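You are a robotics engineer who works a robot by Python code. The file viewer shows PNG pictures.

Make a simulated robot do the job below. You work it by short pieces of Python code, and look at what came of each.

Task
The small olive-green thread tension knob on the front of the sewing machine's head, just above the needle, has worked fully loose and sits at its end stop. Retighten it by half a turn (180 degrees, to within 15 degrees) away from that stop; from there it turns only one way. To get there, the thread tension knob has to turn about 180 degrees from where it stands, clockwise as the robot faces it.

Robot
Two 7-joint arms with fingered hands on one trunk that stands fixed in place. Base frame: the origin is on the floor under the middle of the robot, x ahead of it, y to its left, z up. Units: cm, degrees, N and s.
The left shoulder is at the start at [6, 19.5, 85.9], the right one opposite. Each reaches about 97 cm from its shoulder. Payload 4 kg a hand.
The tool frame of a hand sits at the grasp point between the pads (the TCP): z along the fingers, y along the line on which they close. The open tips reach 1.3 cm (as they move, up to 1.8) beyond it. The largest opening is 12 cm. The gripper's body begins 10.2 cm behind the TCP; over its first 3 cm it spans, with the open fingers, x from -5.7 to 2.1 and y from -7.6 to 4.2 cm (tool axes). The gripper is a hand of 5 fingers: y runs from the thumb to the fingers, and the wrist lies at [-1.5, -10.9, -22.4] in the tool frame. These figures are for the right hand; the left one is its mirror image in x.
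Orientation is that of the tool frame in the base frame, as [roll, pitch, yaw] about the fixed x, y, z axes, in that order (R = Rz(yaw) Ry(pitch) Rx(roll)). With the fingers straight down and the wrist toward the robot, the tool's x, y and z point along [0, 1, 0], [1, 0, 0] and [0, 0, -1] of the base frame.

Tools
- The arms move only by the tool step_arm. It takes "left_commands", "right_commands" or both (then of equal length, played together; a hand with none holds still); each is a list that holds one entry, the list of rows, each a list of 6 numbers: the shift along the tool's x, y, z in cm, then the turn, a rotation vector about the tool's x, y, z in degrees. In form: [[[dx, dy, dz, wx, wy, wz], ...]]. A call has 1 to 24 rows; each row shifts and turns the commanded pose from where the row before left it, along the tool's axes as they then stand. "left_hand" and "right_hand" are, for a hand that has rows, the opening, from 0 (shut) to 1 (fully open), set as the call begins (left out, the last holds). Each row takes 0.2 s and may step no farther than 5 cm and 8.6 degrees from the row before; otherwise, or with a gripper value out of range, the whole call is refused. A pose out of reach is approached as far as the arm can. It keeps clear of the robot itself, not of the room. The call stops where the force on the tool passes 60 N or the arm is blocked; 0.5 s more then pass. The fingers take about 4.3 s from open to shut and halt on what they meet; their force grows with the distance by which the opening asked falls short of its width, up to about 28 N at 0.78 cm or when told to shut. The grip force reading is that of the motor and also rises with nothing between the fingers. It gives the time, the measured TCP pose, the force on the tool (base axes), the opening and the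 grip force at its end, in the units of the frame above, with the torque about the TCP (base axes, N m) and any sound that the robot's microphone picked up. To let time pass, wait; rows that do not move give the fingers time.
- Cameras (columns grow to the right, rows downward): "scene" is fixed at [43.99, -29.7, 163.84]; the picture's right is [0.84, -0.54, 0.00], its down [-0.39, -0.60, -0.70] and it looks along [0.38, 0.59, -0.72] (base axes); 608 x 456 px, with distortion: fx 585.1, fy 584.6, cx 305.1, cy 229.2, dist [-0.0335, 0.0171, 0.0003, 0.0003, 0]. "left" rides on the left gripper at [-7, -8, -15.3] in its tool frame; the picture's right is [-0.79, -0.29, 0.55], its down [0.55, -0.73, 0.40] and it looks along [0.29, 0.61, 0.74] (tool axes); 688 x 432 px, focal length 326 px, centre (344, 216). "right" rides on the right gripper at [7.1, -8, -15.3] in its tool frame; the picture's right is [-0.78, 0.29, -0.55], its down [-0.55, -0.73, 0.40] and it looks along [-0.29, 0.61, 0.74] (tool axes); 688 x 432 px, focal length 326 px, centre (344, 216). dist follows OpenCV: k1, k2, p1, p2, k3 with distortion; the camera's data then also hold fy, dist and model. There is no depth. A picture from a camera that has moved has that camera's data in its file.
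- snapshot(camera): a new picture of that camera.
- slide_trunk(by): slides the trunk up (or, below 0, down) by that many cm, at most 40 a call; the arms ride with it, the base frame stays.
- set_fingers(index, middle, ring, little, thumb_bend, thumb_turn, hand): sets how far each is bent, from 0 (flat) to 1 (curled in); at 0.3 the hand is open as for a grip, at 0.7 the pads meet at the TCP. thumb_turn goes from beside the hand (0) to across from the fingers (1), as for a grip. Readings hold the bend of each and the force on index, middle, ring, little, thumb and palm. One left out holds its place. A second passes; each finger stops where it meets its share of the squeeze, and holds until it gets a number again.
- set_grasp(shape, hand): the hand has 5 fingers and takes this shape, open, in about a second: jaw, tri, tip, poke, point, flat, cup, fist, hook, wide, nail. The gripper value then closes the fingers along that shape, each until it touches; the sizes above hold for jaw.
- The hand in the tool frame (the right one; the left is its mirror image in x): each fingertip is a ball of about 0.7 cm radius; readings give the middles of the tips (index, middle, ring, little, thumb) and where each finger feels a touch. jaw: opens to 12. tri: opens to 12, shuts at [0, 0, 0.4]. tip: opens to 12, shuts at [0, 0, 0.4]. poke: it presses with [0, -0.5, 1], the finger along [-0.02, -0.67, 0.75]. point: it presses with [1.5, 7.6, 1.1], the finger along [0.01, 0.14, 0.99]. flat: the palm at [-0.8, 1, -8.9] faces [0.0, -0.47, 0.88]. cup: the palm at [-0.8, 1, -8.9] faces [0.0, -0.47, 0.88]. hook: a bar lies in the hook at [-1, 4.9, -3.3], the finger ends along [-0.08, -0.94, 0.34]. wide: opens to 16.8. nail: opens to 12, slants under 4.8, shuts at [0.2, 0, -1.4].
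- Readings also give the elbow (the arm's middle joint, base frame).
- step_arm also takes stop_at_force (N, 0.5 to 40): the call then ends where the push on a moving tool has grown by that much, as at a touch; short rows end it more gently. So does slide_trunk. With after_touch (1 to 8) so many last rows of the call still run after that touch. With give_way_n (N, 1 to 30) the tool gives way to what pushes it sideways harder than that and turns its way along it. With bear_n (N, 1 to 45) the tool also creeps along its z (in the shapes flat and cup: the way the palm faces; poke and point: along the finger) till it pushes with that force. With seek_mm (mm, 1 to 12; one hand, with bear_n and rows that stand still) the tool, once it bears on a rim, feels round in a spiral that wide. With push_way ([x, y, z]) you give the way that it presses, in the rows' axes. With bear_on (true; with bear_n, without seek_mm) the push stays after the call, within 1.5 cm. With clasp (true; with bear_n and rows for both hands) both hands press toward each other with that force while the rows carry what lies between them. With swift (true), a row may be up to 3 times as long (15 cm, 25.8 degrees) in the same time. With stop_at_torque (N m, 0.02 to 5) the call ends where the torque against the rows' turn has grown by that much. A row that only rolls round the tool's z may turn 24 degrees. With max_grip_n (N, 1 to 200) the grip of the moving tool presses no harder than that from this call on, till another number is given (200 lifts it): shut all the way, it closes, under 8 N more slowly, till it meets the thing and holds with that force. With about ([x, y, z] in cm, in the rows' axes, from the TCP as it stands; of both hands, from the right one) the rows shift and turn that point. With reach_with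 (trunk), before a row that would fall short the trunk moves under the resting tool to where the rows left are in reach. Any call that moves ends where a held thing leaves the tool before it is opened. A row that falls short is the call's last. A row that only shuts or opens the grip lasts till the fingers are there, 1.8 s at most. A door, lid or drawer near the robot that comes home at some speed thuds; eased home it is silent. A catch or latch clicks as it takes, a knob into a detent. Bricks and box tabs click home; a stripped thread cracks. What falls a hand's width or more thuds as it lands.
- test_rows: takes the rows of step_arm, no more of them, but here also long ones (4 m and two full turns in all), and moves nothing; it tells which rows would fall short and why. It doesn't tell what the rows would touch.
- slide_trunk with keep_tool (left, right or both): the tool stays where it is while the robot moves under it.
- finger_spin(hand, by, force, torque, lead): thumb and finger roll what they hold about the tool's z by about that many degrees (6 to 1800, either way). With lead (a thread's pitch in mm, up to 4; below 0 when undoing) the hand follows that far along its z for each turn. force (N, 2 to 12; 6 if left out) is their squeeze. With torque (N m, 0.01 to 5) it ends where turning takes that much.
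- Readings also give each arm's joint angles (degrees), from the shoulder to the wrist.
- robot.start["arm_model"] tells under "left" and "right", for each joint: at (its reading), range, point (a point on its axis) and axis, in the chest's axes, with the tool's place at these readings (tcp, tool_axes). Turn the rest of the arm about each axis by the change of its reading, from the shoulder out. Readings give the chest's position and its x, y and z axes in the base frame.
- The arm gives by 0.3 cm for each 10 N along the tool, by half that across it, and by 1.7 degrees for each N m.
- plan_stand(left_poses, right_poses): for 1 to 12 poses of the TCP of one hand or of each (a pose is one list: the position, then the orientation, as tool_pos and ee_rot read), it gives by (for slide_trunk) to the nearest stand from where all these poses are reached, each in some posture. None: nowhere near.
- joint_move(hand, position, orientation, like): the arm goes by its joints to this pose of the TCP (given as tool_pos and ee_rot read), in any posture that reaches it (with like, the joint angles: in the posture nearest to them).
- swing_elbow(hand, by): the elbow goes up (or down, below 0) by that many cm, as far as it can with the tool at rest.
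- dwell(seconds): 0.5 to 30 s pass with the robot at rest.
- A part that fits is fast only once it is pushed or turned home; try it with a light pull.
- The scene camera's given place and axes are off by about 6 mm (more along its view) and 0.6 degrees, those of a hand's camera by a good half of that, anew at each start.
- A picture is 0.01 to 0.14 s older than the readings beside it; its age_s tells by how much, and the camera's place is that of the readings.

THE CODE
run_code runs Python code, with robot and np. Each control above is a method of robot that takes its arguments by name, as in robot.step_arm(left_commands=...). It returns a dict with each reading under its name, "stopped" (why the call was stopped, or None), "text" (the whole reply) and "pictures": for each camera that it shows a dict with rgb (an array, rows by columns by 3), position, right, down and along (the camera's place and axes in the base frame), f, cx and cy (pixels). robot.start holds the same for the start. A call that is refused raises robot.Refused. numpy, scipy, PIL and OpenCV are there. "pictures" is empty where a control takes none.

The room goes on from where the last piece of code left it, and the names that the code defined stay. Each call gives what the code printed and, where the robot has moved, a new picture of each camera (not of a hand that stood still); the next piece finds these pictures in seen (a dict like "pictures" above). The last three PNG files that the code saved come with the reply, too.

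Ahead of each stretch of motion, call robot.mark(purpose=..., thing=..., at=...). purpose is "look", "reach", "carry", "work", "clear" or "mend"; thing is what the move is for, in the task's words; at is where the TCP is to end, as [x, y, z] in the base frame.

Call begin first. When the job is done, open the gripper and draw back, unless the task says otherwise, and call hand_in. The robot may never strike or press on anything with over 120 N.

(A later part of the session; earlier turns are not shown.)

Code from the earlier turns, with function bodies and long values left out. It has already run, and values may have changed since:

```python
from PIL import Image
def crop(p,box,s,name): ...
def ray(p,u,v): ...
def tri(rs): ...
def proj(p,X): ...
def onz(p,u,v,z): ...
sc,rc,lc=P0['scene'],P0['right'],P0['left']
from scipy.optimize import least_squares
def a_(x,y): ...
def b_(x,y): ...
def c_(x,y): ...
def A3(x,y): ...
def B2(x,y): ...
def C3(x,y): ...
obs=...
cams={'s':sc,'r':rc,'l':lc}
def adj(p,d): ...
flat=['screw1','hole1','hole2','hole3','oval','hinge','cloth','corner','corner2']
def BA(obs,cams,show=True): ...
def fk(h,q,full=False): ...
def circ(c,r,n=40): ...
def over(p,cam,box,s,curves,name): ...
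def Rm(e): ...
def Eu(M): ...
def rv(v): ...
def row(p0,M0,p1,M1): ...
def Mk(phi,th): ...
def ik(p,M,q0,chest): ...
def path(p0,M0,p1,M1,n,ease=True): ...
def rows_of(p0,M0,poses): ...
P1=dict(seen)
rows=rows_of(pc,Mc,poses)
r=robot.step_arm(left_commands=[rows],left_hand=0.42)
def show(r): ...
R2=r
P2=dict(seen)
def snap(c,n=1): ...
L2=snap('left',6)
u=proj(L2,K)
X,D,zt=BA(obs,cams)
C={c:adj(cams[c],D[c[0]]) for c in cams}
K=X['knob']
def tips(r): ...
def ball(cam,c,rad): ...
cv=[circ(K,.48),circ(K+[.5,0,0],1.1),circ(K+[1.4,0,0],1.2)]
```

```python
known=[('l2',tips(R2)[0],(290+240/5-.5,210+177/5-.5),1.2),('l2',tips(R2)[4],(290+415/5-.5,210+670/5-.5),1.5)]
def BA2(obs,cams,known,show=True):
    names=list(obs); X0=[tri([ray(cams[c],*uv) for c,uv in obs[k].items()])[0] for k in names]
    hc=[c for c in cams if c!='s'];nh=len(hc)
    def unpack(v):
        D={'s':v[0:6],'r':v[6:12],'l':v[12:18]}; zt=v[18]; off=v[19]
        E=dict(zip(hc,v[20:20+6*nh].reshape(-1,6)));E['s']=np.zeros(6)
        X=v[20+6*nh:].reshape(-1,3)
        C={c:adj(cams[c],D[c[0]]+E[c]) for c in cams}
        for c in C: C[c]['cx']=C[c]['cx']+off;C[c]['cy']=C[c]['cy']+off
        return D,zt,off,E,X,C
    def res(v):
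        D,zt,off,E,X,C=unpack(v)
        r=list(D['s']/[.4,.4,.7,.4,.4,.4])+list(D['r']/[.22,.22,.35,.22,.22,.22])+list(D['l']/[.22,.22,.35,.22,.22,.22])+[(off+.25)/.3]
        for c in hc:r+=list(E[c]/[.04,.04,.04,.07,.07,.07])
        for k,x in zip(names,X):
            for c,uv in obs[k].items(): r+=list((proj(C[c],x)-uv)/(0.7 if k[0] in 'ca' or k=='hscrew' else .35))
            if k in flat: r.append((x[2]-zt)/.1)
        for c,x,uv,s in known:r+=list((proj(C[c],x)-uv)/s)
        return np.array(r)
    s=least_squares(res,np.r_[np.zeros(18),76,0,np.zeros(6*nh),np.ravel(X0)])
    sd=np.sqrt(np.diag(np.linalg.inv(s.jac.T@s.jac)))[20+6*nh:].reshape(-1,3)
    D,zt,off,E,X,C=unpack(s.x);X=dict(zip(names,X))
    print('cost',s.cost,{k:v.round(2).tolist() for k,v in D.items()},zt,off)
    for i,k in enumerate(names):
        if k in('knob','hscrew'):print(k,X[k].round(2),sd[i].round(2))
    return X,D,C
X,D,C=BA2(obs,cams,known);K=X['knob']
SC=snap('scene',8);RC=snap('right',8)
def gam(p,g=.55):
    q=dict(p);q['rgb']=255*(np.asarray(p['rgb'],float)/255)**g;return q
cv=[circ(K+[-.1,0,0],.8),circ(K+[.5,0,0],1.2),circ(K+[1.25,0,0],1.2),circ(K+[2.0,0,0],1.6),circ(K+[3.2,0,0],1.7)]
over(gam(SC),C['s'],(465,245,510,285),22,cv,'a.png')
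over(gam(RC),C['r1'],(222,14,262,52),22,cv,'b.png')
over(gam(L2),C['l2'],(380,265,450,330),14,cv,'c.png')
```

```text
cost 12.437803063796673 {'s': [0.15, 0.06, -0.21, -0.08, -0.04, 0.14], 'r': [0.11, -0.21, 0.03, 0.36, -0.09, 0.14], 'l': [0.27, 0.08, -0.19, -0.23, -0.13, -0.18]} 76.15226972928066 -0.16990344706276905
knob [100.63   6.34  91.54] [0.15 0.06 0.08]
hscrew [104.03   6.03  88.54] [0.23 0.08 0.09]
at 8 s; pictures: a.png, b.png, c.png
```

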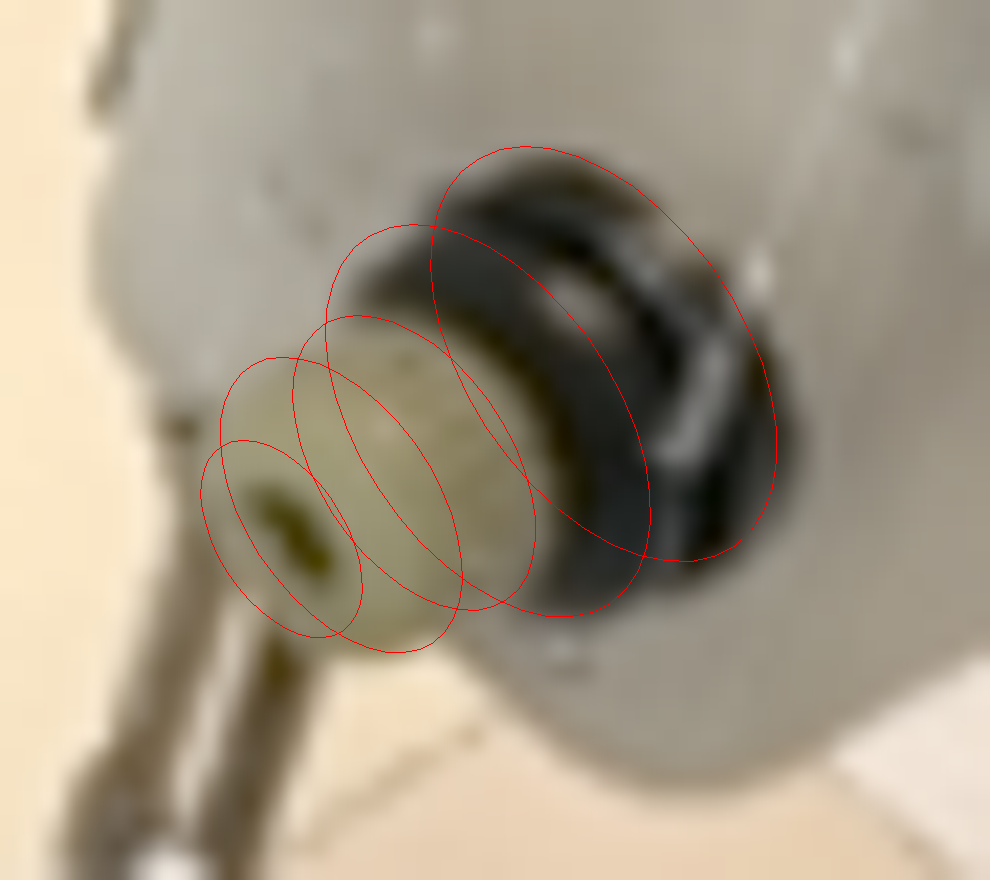

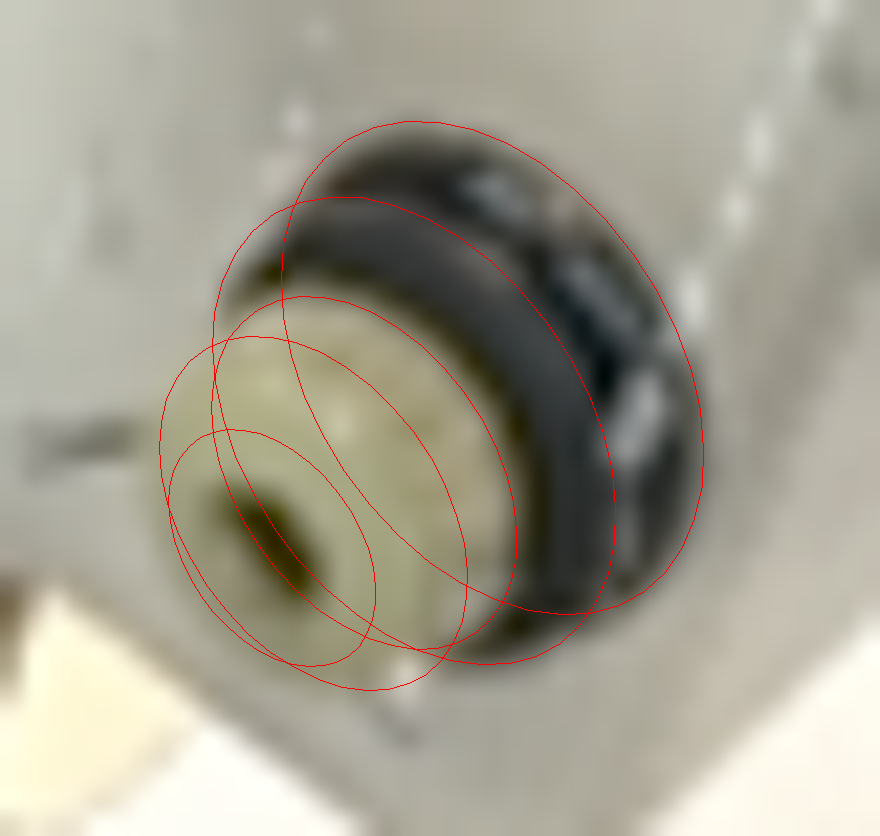

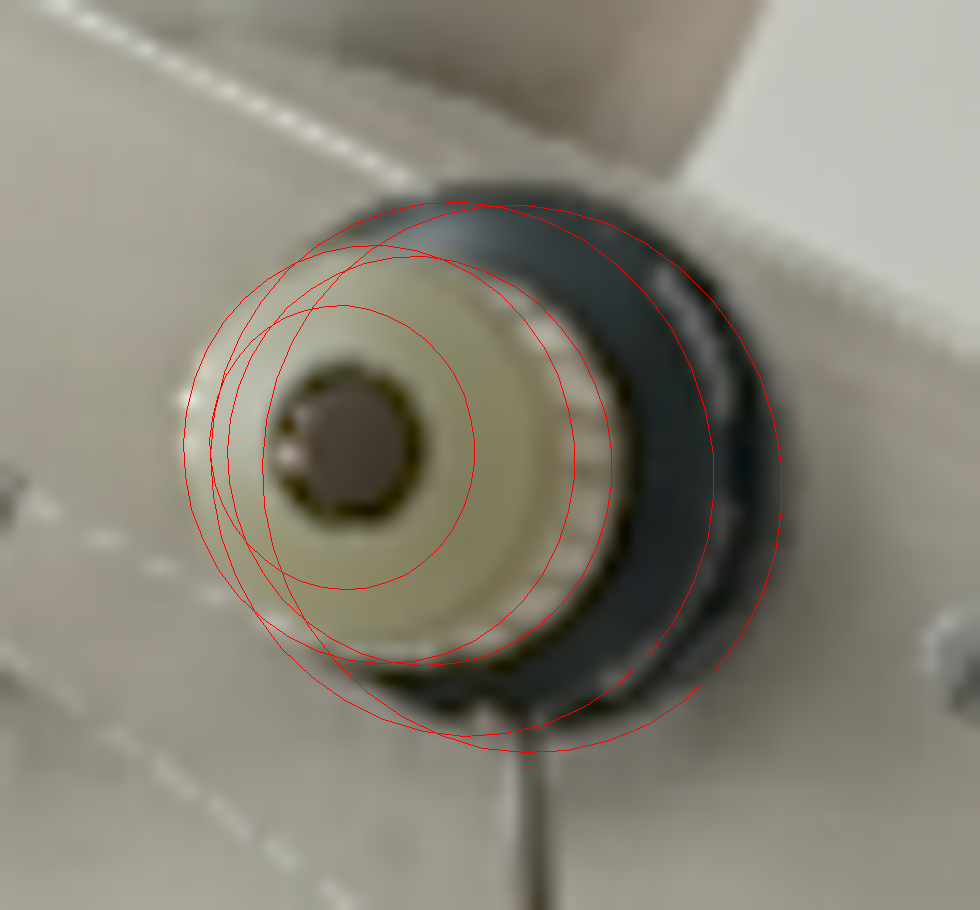

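```python
G=np.array([101.3,6.32,91.54]);TH=9
def grip_pose(phi,G=None,th=None):
    G=globals()['G'] if G is None else G;M=Mk(phi,TH if th is None else th);return G-M@[0,0,.46],M
def cur(r):return np.array(r['left_tool_pos']),Rm(r['left_ee_rot'])
pc,Mc=cur(r)
pt,Mt=grip_pose(-55)
rows=rows_of(pc,Mc,path(pc,Mc,pt,Mt,12))
t=robot.test_rows(left_commands=[rows+rows_of(pt,Mt,[grip_pose(f) for f in np.linspace(-47.5,35,12)])]);print(t['text'])
def state(r):
    p,M=cur(r);T=tips(r);y=M[:,1]
    d=T[0]-T[4]
    print('pinch',(p+M@[0,0,.46]).round(2),'phi',round(np.degrees(np.arctan2(-y[2],-y[1])),1),'tipline',round(np.degrees(np.arctan2(-d[2],-d[1])),1),'th',round(np.degrees(np.arcsin(y[0])),1),'psi',round(np.degrees(np.arcsin(M[0,0])),1),'index',T[0].round(2),'thumb',T[4].round(2))
if 'every row' in t['text']:
    robot.mark(purpose="reach",thing="thread tension knob",at=[float(a) for a in pt])
    r=robot.step_arm(left_commands=[rows],left_hand=0.33,stop_at_force=6)
    show(r);state(r);R3=r
    L3=snap('left',6);crop(gam(L3,.7),(310,240,410,350),9,'c.png')
    S3=snap('scene',6);crop(gam(S3,.7),(440,230,520,310),11,'a.png')
    RC3=snap('right',6);crop(gam(RC3,.7),(200,0,280,80),11,'b.png')
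```

```text
every row is in reach
left fingertips at the last pose, as now bent (base frame): [[101.9, 3.7, 89.8], [95.2, 5.6, 92.1], [94.2, 4.9, 93.6], [93.5, 4.1, 94.6], [100.8, 8.9, 93.5]]
stopped None
clock: 12.7
left_tool_pos: [100.92, 6.24, 91.56]
left_ee_rot: [99.3, -35.0, 89.7]
left_force: [0.6, -0.5, -0.7]
left_moment: [0.03, 0.02, 0.02]
left_opening: 4.05
left_finger_force: 0.1
left_shape: tip
left_bend: [0.57, 0.93, 0.95, 0.96, 0.56, 1.0]
left_finger forces: [0.0, 0.0, 0.0, 0.0, 0.0, 0.0]
left_fingertips: [[0.02, 2.65, 0.51], [0.8, -0.76, -5.63], [2.46, -0.89, -6.63], [3.73, -1.03, -7.37], [-0.01, -2.81, 0.33]]
left_joint angles: [-10.8, 88.3, -8.2, 19.3, -17.3, -36.4, -32.6]
left_elbow: [40.88, 12.93, 91.12]
left joints allow a turn about the tool's z of: [50.0, 0.0]
trunk travel left (down, up): [-33.6, 25.4]
chest position: [0.29, -0.17, 91.36]
chest axes: [[1.0, 0.0, -0.0027], [0.0, 1.0, 0.0004], [0.0027, -0.0004, 1.0]]
pinch [101.37   6.28  91.5 ] phi -55.0 tipline -55.3 th 9.1 psi 0.2 index [101.84   4.8   93.65] thumb [100.8    7.85  89.24]
at 13 s; pictures: scene, left, c.png, a.png, b.png
```

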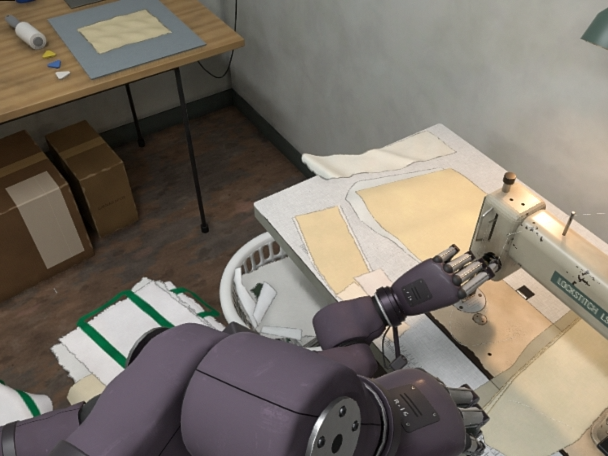

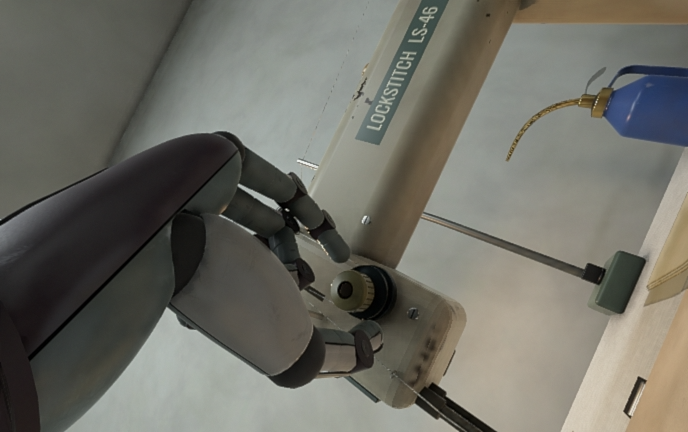

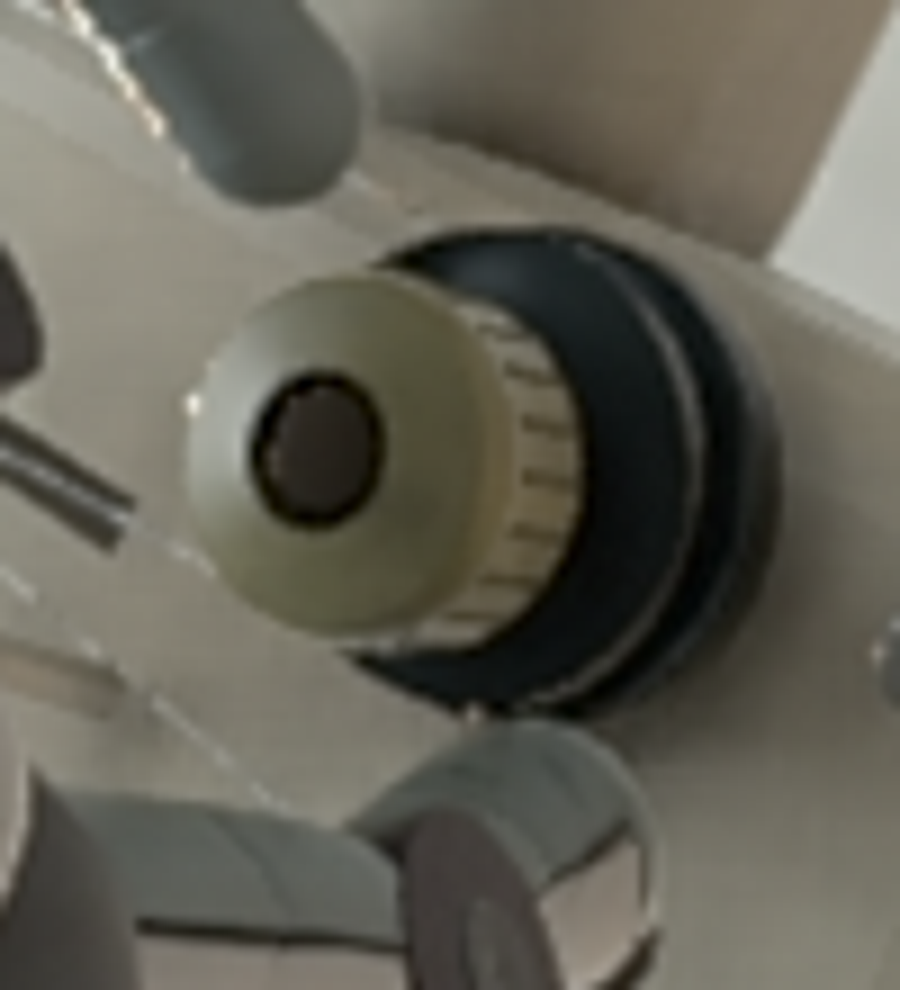

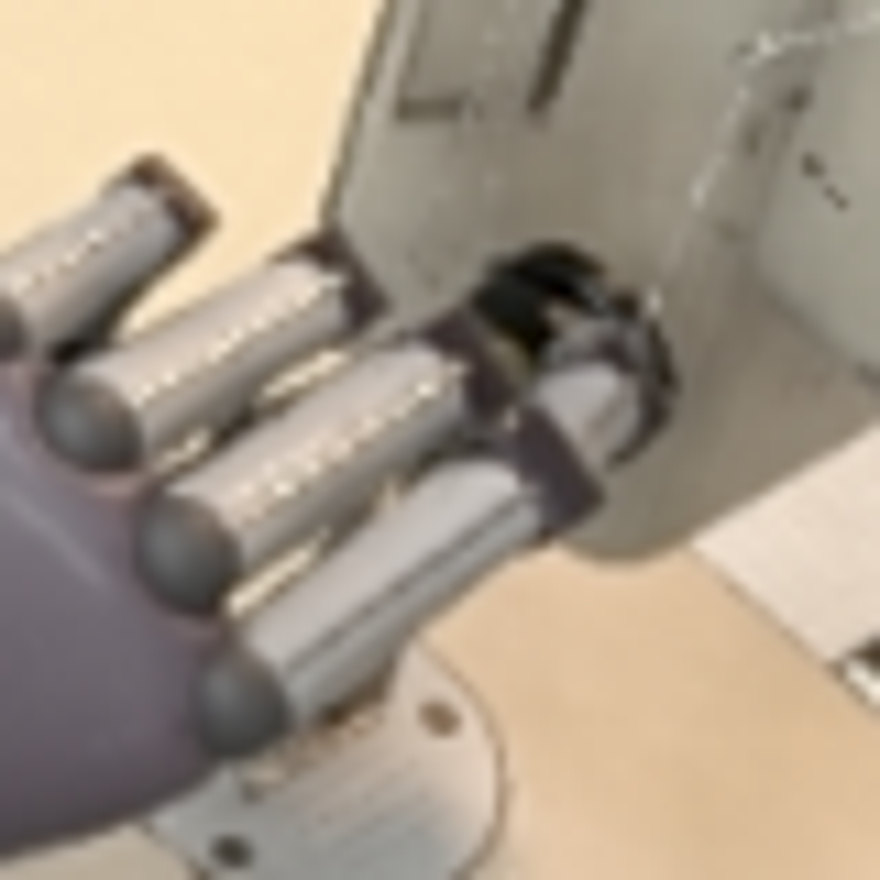

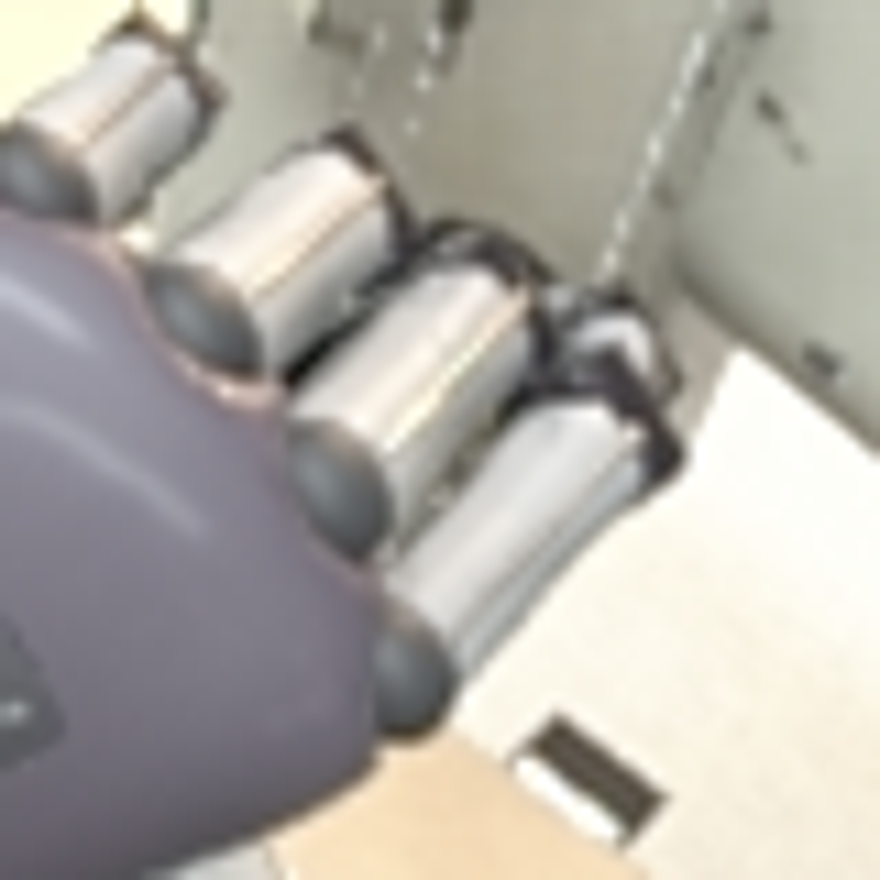

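```python
cams['l3']=L3
obs['knob']['l3']=(344.83,289.5)
known+=[('l3',tips(R3)[0],(310+270/9-.5,240+112/9-.5),1.2),('l3',tips(R3)[4],(310+540/9-.5,240+842/9-.5),1.5)]
X,D,C=BA2(obs,cams,known);K=X['knob']
p,M=cur(R3);print('rim centre in tool',(M.T@(K+[.7,0,0]-p)).round(2))
cv=[circ(K,.47),circ(K+[.4,0,0],1.15),circ(K+[1.3,0,0],1.2),circ(K+[2.0,0,0],1.6),circ(K+[3.2,0,0],1.7)]+[ball(C['l3'],t,.7) for t in tips(R3)[[0,4]]]
over(gam(L3,.7),C['l3'],(310,240,410,350),9,cv,'c.png')
from scipy.ndimage import map_coordinates
def unwrap(p,cam,K,rad=1.17):
    an=np.radians(np.arange(0,360,.5));xs=np.linspace(0.2,1.6,57)
    # angle grows clockwise as the robot faces it (about +x), 0 = +y, 270 = bottom
    Pn=np.stack([K[0]+xs[:,None]+0*an,K[1]+rad*np.cos(an)+0*xs[:,None],K[2]+rad*np.sin(an)+0*xs[:,None]],-1)-cam['position']
    z=Pn@cam['along'];u=cam['cx']+cam['f']*(Pn@cam['right'])/z;v=cam['cy']+cam['f']*(Pn@cam['down'])/z
    return np.stack([map_coordinates(np.asarray(p['rgb'],float)[...,c],[v,u],order=3) for c in range(3)],-1)
U3=unwrap(L3,C['l3'],K)
Image.fromarray(np.clip(U3*1.8,0,255).astype(np.uint8)).resize((1440,228)).save('a.png')
```

```text
cost 16.432952814074806 {'s': [0.12, 0.04, -0.27, -0.07, -0.07, 0.15], 'r': [0.09, -0.21, -0.03, 0.35, -0.12, 0.12], 'l': [0.2, 0.1, -0.28, -0.29, -0.14, -0.15]} 76.09133408847048 -0.18065269563165284
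knob [100.61   6.41  91.51] [0.13 0.04 0.07]
hscrew [104.01   6.09  88.51] [0.22 0.07 0.09]
rim centre in tool [ 0.11 -0.07  0.41]
at 13 s; pictures: c.png, a.png
```

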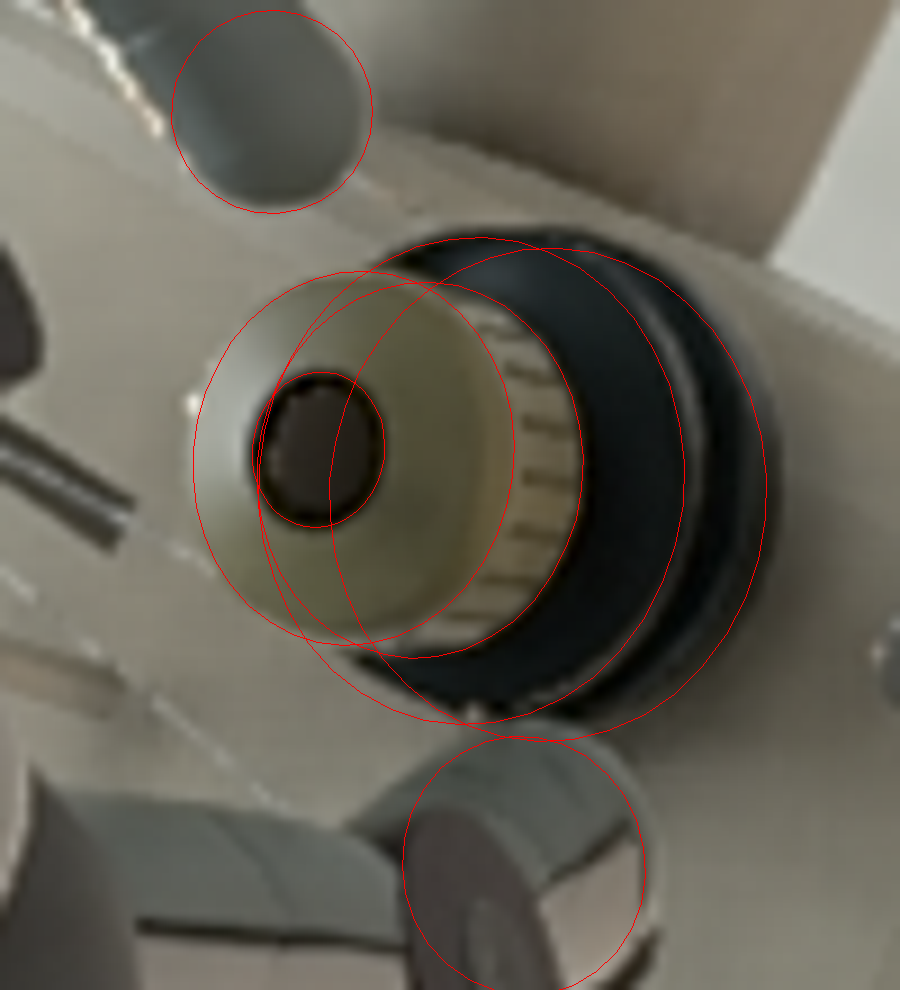

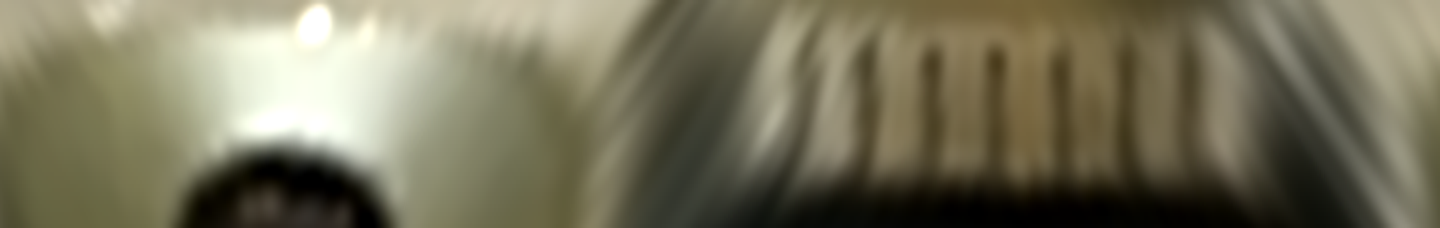

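```python
robot.mark(purpose="reach",thing="thread tension knob",at=[100.9,6.3,91.6])
r=robot.step_arm(left_commands=[[[0.07,0,0,0,0,0]]+[[0]*6]*4],left_hand=0,max_grip_n=12)
show(r);state(r);R4=r
def camL(p):
    c=adj(p,D['l']);c['cx']-=.18;c['cy']-=.18;return c
def stud(p,cam):
    u=proj(cam,K);g=np.asarray(p['rgb'],float).mean(-1)
    yy,xx=np.mgrid[:g.shape[0],:g.shape[1]]
    for i in range(4):
        d=np.hypot(xx-u[0],yy-u[1]);inn=np.median(g[d<4]);out=np.percentile(g[(d>10.5)&(d<12.5)],15)
        w=np.clip((out-g)/(out-inn)*2-.5,0,1)*(d<11.5);u=np.array([(w*xx).sum(),(w*yy).sum()])/w.sum()
    return u
def ribs(p,name=None):
    cam=camL(p);u=stud(p,cam);o,d=ray(cam,*u);Kp=o+d*(K[0]-o[0])/d[0]
    U=unwrap(p,cam,Kp);v=o-Kp;c=np.degrees(np.arctan2(v[2],v[1]))%360
    an=np.arange(0,360,.5);prof=U[15:36].mean((0,2))
    from scipy.ndimage import gaussian_filter1d as gf
    h=prof/gf(prof,16,mode='wrap')-1;da=(an-c+180)%360-180;w=np.where(abs(da)<48,np.cos(da/48*np.pi/2)**2,0)
    z=-(w*h*np.exp(1j*22*np.radians(an))).sum()/w.sum()
    ph=np.degrees(np.angle(z))/22%(360/22)
    print('stud px',u.round(2),'K',Kp.round(2),'view',round(c,1),'groove phase',round(ph,2),'amp',round(abs(z),3))
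    return U,ph
L4=snap('left',6);crop(gam(L4,.7),(310,240,410,350),9,'c.png')
U3,_=ribs(L3);U4,_=ribs(L4)
def stack(Us,name='a.png'):Image.fromarray(np.clip(np.vstack(Us)*1.8,0,255).astype(np.uint8)).resize((1440,114*len(Us))).save(name)
stack([U3,U4])
```

```text
stopped None
clock: 18.7
left_tool_pos: [100.94, 6.16, 91.74]
left_ee_rot: [99.1, -35.0, 89.6]
left_force: [3.0, -0.1, -1.9]
left_mean force: [2.58, -0.51, -0.56]
left_moment: [0.02, -0.07, -0.06]
left_opening: 1.89
left_finger_force: 12.4
left_shape: tip
left_bend: [0.63, 1.0, 1.0, 1.0, 0.63, 1.0]
left_finger forces: [10.6, 0.0, 0.0, 0.0, 10.8, 0.1]
left_fingertips: [[0.01, 1.76, 0.51], [0.72, -0.55, -7.09], [2.39, -0.57, -7.77], [3.75, -0.6, -8.46], [0.01, -1.89, 0.47]]
left_touch: [[0.01, 1.68, 1.31], -, -, -, [0.0, -1.26, 0.18]]
left_joint angles: [-10.4, 89.3, -7.2, 17.3, -18.9, -35.6, -32.0]
left_elbow: [40.82, 12.78, 90.25]
left joints allow a turn about the tool's z of: [50.0, 0.0]
trunk travel left (down, up): [-33.6, 25.4]
chest position: [0.32, -0.18, 91.36]
chest axes: [[1.0, 0.0, -0.0029], [0.0, 1.0, 0.0004], [0.0029, -0.0004, 1.0]]
pinch [101.39   6.2   91.68] phi -54.9 tipline -54.9 th 8.9 psi 0.3 index [101.72   5.21  93.1 ] thumb [101.11   7.28  90.16]
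stud px [345.21 289.69] K [100.61   6.37  91.46] view 251.5 groove phase 2.98 amp 0.101
stud px [346.   289.74] K [100.61   6.49  91.64] view 251.9 groove phase 3.13 amp 0.084
at 19 s; pictures: scene, left, c.png, a.png
```

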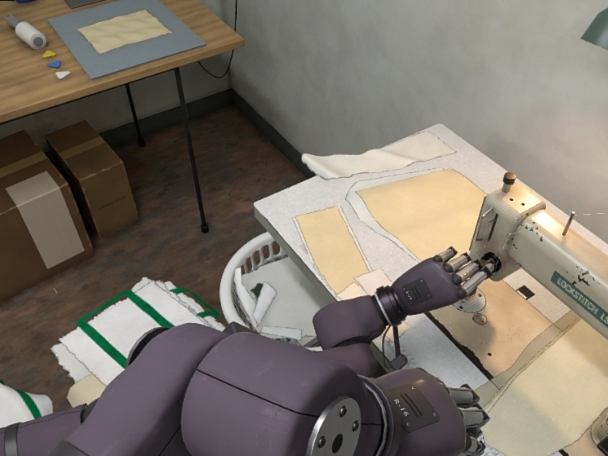

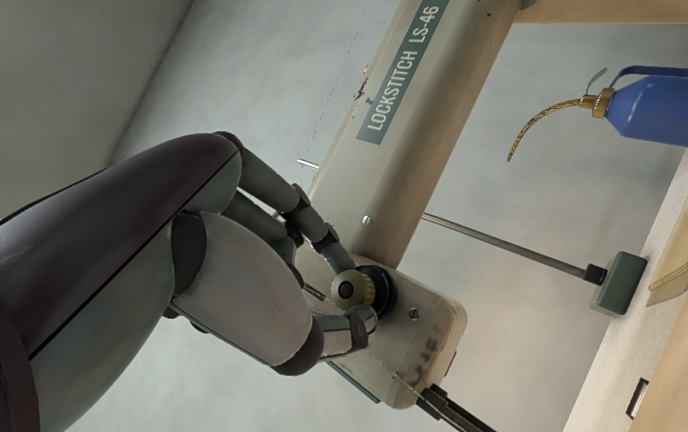

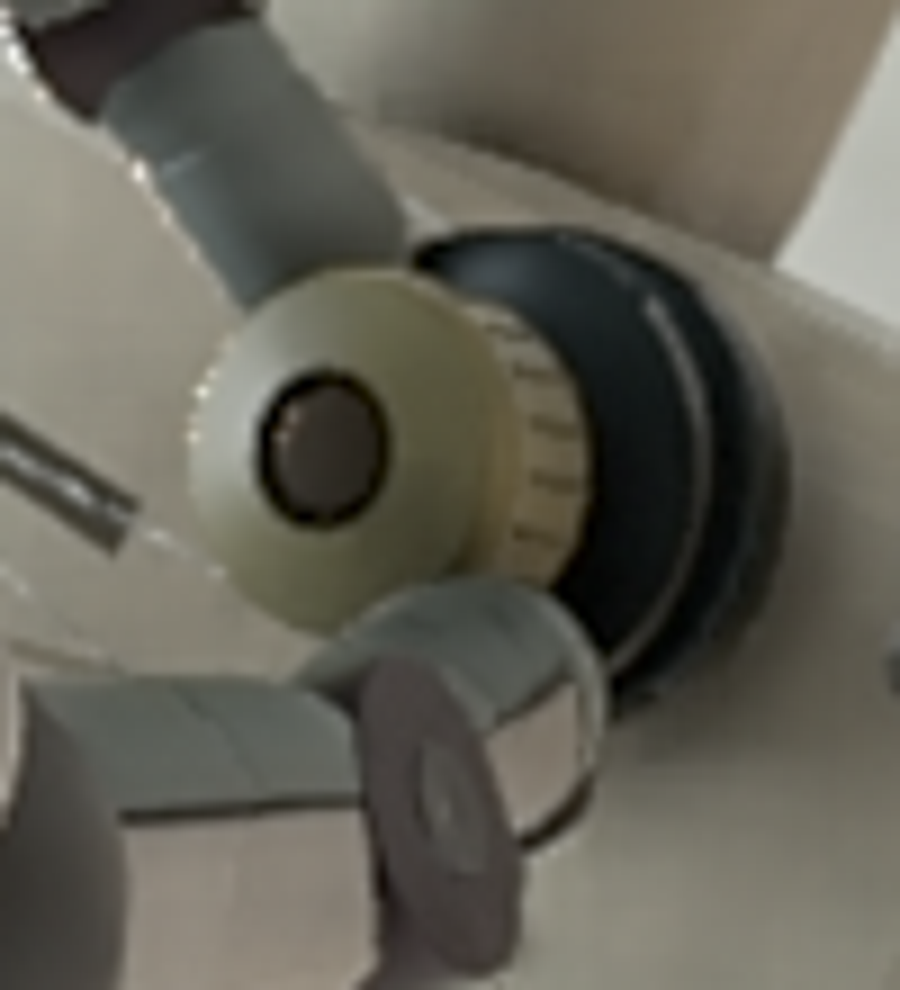

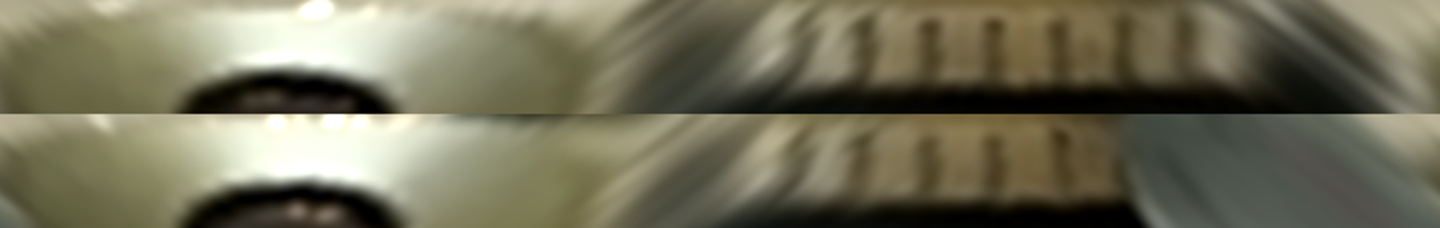

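```python
ax=np.array([0,np.sin(np.radians(9)),np.cos(np.radians(9))]);AB=[0.03,-0.07,0.45]
def turn_rows(steps):return [[0,0,0]+[float(a) for a in ax*s] for s in steps]
robot.mark(purpose="work",thing="thread tension knob",at=[100.9,6.3,91.6])
r=robot.step_arm(left_commands=[turn_rows([3,5,6,6,5])],about=AB,stop_at_torque=0.2)
show(r);state(r);R5=r
L5=snap('left',6);crop(gam(L5,.7),(310,240,410,350),9,'c.png')
U5,_=ribs(L5);stack([U4,U5])
```

```text
stopped None
clock: 20.8
left_tool_pos: [101.03, 6.57, 92.07]
left_ee_rot: [98.6, -59.7, 90.3]
left_force: [6.9, 2.8, 5.8]
left_moment: [-0.05, -0.12, -0.06]
left_opening: 1.76
left_finger_force: 12.0
left_shape: tip
left_bend: [0.63, 1.0, 1.0, 1.0, 0.63, 1.0]
left_finger forces: [11.3, 0.1, 0.0, 0.0, 8.6, 0.0]
left_fingertips: [[0.1, 1.77, 0.49], [0.72, -0.55, -7.09], [2.39, -0.57, -7.77], [3.75, -0.6, -8.46], [0.04, -1.67, 0.27]]
left_touch: [[-0.26, 1.73, 1.24], -, -, -, [-0.21, -1.14, 0.2]]
left_joint angles: [-12.6, 83.0, -20.2, 28.8, -26.3, -35.3, -36.8]
left_elbow: [40.94, 13.83, 94.37]
left joints allow a turn about the tool's z of: [40.0, -20.0]
trunk travel left (down, up): [-33.6, 25.4]
chest position: [0.29, -0.15, 91.36]
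chest axes: [[1.0, 0.0, -0.0026], [0.0, 1.0, 0.0001], [0.0026, -0.0001, 1.0]]
pinch [101.48   6.63  92.04] phi -30.3 tipline -31.4 th 8.9 psi -0.2 index [101.79   5.18  93.  ] thumb [101.04   8.05  91.25]
stud px [353.11 283.05] K [100.61   6.4   91.77] view 279.4 groove phase 9.29 amp 0.098
at 21 s; pictures: scene, left, c.png, a.png
```

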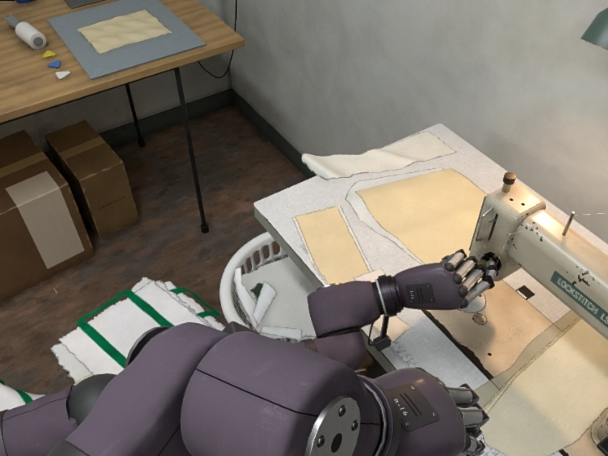

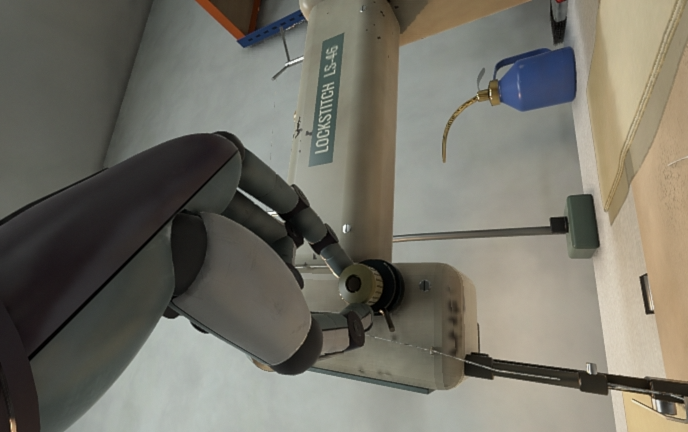

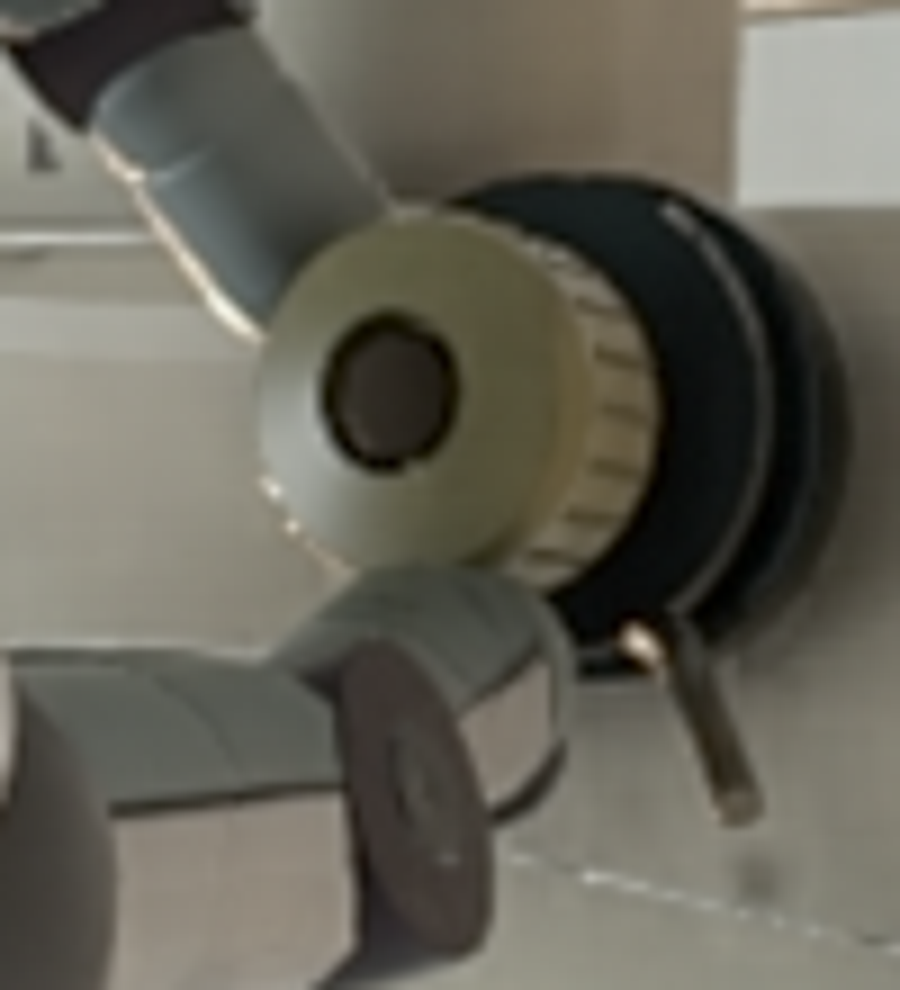

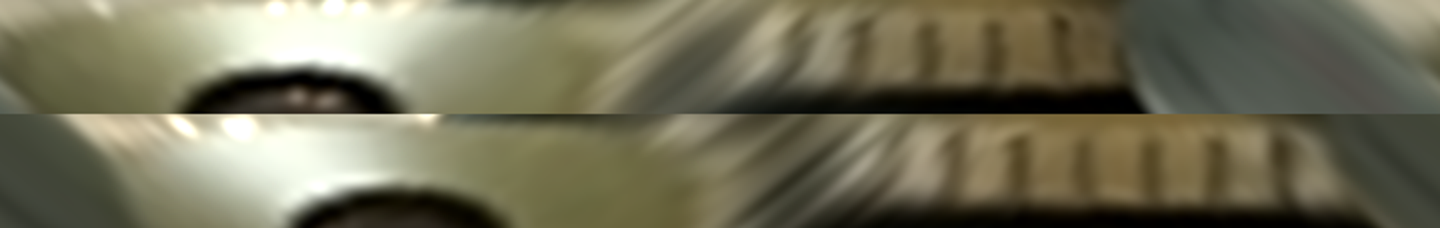

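```python
L5b=snap('left',20)
out=[]
for nm,L,R in [('4',L4,R4),('5',L5b,R5)]:
    cam=camL(L);u=stud(L,cam);o,d=ray(cam,*u);p,M=cur(R)
    for kx in [100.5,100.61,100.72]:
        Kp=o+d*(kx-o[0])/d[0];T=tips(R)
        a=[np.degrees(np.arctan2(*(t-Kp)[[2,1]])) for t in T[[0,4]]];rr=[np.linalg.norm((t-Kp)[1:]) for t in T[[0,4]]]
        tc=[p+M@np.array(R['left_touch'][i]) for i in (0,4)]
        print(nm,kx,'ang',np.round(a,1),'rad',np.round(rr,2),'touch',[(round(t[0],2),round(np.linalg.norm((t-Kp)[1:]),2),round(np.degrees(np.arctan2(*(t-Kp)[[2,1]])),1)) for t in tc])
def dome(p):
    cam=camL(p);u=stud(p,cam);o,d=ray(cam,*u);Kp=o+d*(K[0]-o[0])/d[0]
    an=np.radians(np.arange(0,360,.5));rs=np.r_[np.linspace(0.1,1.1,50),np.linspace(1.1,1.17,8),np.full(40,1.17)]
    xs=np.r_[np.interp(rs[:50],[0,.5,1.1],[0,0,.25]),np.linspace(.25,.4,8),np.linspace(.4,1.35,40)]
    Pn=np.stack([Kp[0]+xs[:,None]+0*an,Kp[1]+rs[:,None]*np.cos(an),Kp[2]+rs[:,None]*np.sin(an)],-1)-cam['position']
    z=Pn@cam['along'];uu=cam['cx']+cam['f']*(Pn@cam['right'])/z;v=cam['cy']+cam['f']*(Pn@cam['down'])/z
    return map_coordinates(np.asarray(p['rgb'],float).mean(-1),[v,uu],order=3)
from scipy.ndimage import gaussian_filter1d as gf
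def hp(g): g=np.log(np.maximum(g,3));return g-gf(g,20,axis=1,mode='wrap')
Image.fromarray(np.clip(128+900*np.vstack([hp(dome(L)) for L in (L3,L4,L5b)]),0,255).astype(np.uint8)).resize((1440,882)).save('a.png')
```

```text
4 100.5 ang [129.5 -60.3] rad [1.98 1.63] touch [(np.float64(102.49), np.float64(1.78), np.float64(130.1)), (np.float64(100.92), np.float64(0.97), np.float64(-64.5))]
4 100.61 ang [131.  -61.9] rad [1.95 1.68] touch [(np.float64(102.49), np.float64(1.75), np.float64(131.9)), (np.float64(100.92), np.float64(1.02), np.float64(-66.9))]
4 100.72 ang [132.6 -63.4] rad [1.92 1.72] touch [(np.float64(102.49), np.float64(1.72), np.float64(133.7)), (np.float64(100.92), np.float64(1.07), np.float64(-69.1))]
5 100.5 ang [133.6 -15.2] rad [1.8  1.69] touch [(np.float64(102.52), np.float64(1.58), np.float64(144.5)), (np.float64(101.05), np.float64(1.11), np.float64(-20.5))]
5 100.61 ang [134.7 -17.1] rad [1.75 1.72] touch [(np.float64(102.52), np.float64(1.54), np.float64(146.1)), (np.float64(101.05), np.float64(1.15), np.float64(-23.1))]
5 100.72 ang [135.9 -18.9] rad [1.7  1.74] touch [(np.float64(102.52), np.float64(1.5), np.float64(147.8)), (np.float64(101.05), np.float64(1.18), np.float64(-25.6))]
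at 24 s; pictures: a.png
```

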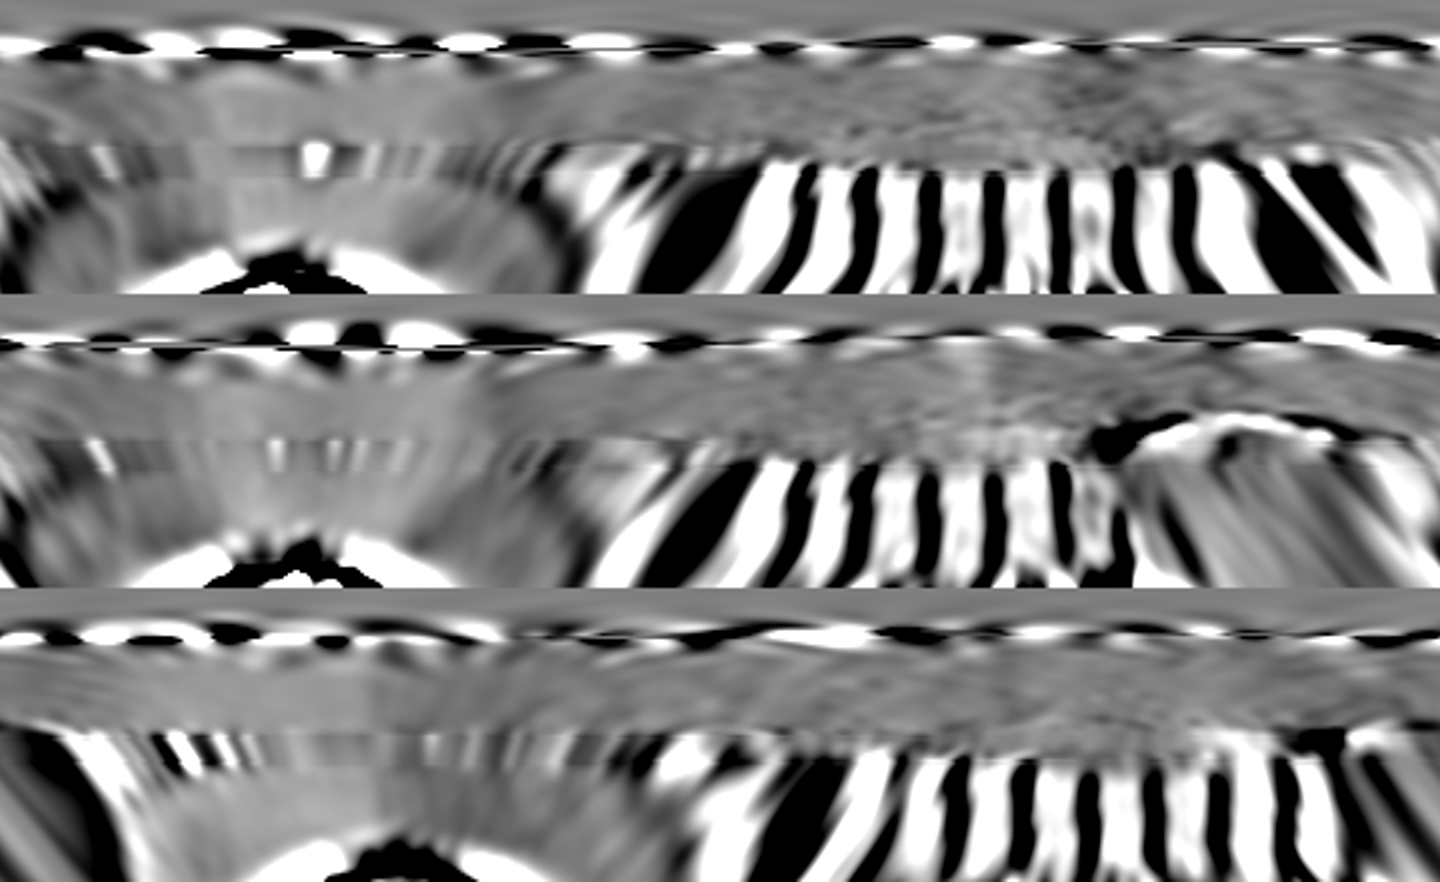

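```python
robot.mark(purpose="mend",thing="thread tension knob",at=[100.9,6.3,91.6])
r=robot.step_arm(left_commands=[turn_rows([-4,-6,-6,-5,-3,-1])],about=AB)
show(r);state(r);R6=r
def geo(L,R):
    cam=camL(L);u=stud(L,cam);o,d=ray(cam,*u);p,M=cur(R)
    Kp=o+d*(K[0]-o[0])/d[0];T=tips(R)
    f=lambda t:(round(float(t[0]),2),round(float(np.linalg.norm((t-Kp)[1:])),2),round(float(np.degrees(np.arctan2(*(t-Kp)[[2,1]]))),1))
    print('tips(x,r,ang)',[f(t) for t in T[[0,4]]])
    if 'left_touch' in R: print('touch',[f(p+M@np.array(t)) for t in R['left_touch'] if t is not None and not isinstance(t,str)])
    c=p+M@[0,0,.46];kk=M.T@(np.array([c[0],Kp[1],Kp[2]])-p);print('axis in tool',kk.round(2));return kk
L6=snap('left',6);crop(gam(L6,.7),(310,240,410,350),9,'c.png')
U6,_=ribs(L6);stack([U4,U5,U6]);geo(L4,R4);geo(L5,R5);geo(L6,R6)
```

```text
stopped None
clock: 26.2
left_tool_pos: [100.94, 6.65, 92.0]
left_ee_rot: [98.6, -35.3, 90.0]
left_force: [4.7, 3.8, 4.2]
left_moment: [0.1, -0.09, -0.09]
left_opening: 1.68
left_finger_force: 12.2
left_shape: tip
left_bend: [0.64, 1.0, 1.0, 1.0, 0.64, 1.0]
left_finger forces: [9.0, 0.0, 0.1, 0.0, 11.5, 0.1]
left_fingertips: [[0.02, 1.65, 0.47], [0.72, -0.55, -7.09], [2.39, -0.57, -7.77], [3.75, -0.6, -8.46], [0.47, -1.53, 0.3]]
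left_touch: [[-0.23, 1.65, 1.28], -, -, -, [0.12, -1.14, 0.14]]
left_joint angles: [-10.2, 89.0, -7.7, 17.4, -19.2, -35.9, -31.7]
left_elbow: [40.49, 12.93, 90.53]
left joints allow a turn about the tool's z of: [50.0, 0.0]
trunk travel left (down, up): [-33.6, 25.4]
chest position: [0.29, -0.14, 91.36]
chest axes: [[1.0, 0.0001, -0.0027], [-0.0001, 1.0, 0.0], [0.0027, 0.0, 1.0]]
pinch [101.39   6.69  91.94] phi -54.7 tipline -46.5 th 8.6 psi -0.0 index [101.65   5.76  93.29] thumb [101.01   7.93  91.  ]
stud px [354.   285.61] K [100.61   6.4   91.68] view 254.3 groove phase 4.65 amp 0.103
tips(x,r,ang) [(101.72, 1.95, 131.1), (101.11, 1.68, -62.0)]
touch [(102.49, 1.75, 132.0), (100.92, 1.02, -67.0)]
axis in tool [ 0.21 -0.2   0.49]
tips(x,r,ang) [(101.79, 1.74, 134.7), (101.04, 1.73, -17.3)]
touch [(102.52, 1.53, 146.2), (101.05, 1.16, -23.4)]
axis in tool [-0.35  0.06  0.45]
tips(x,r,ang) [(101.65, 1.73, 111.6), (101.01, 1.67, -23.8)]
touch [(102.45, 1.57, 119.5), (100.91, 1.15, -28.3)]
axis in tool [-0.39 -0.05  0.47]
at 27 s; pictures: scene, left, c.png, a.png
```

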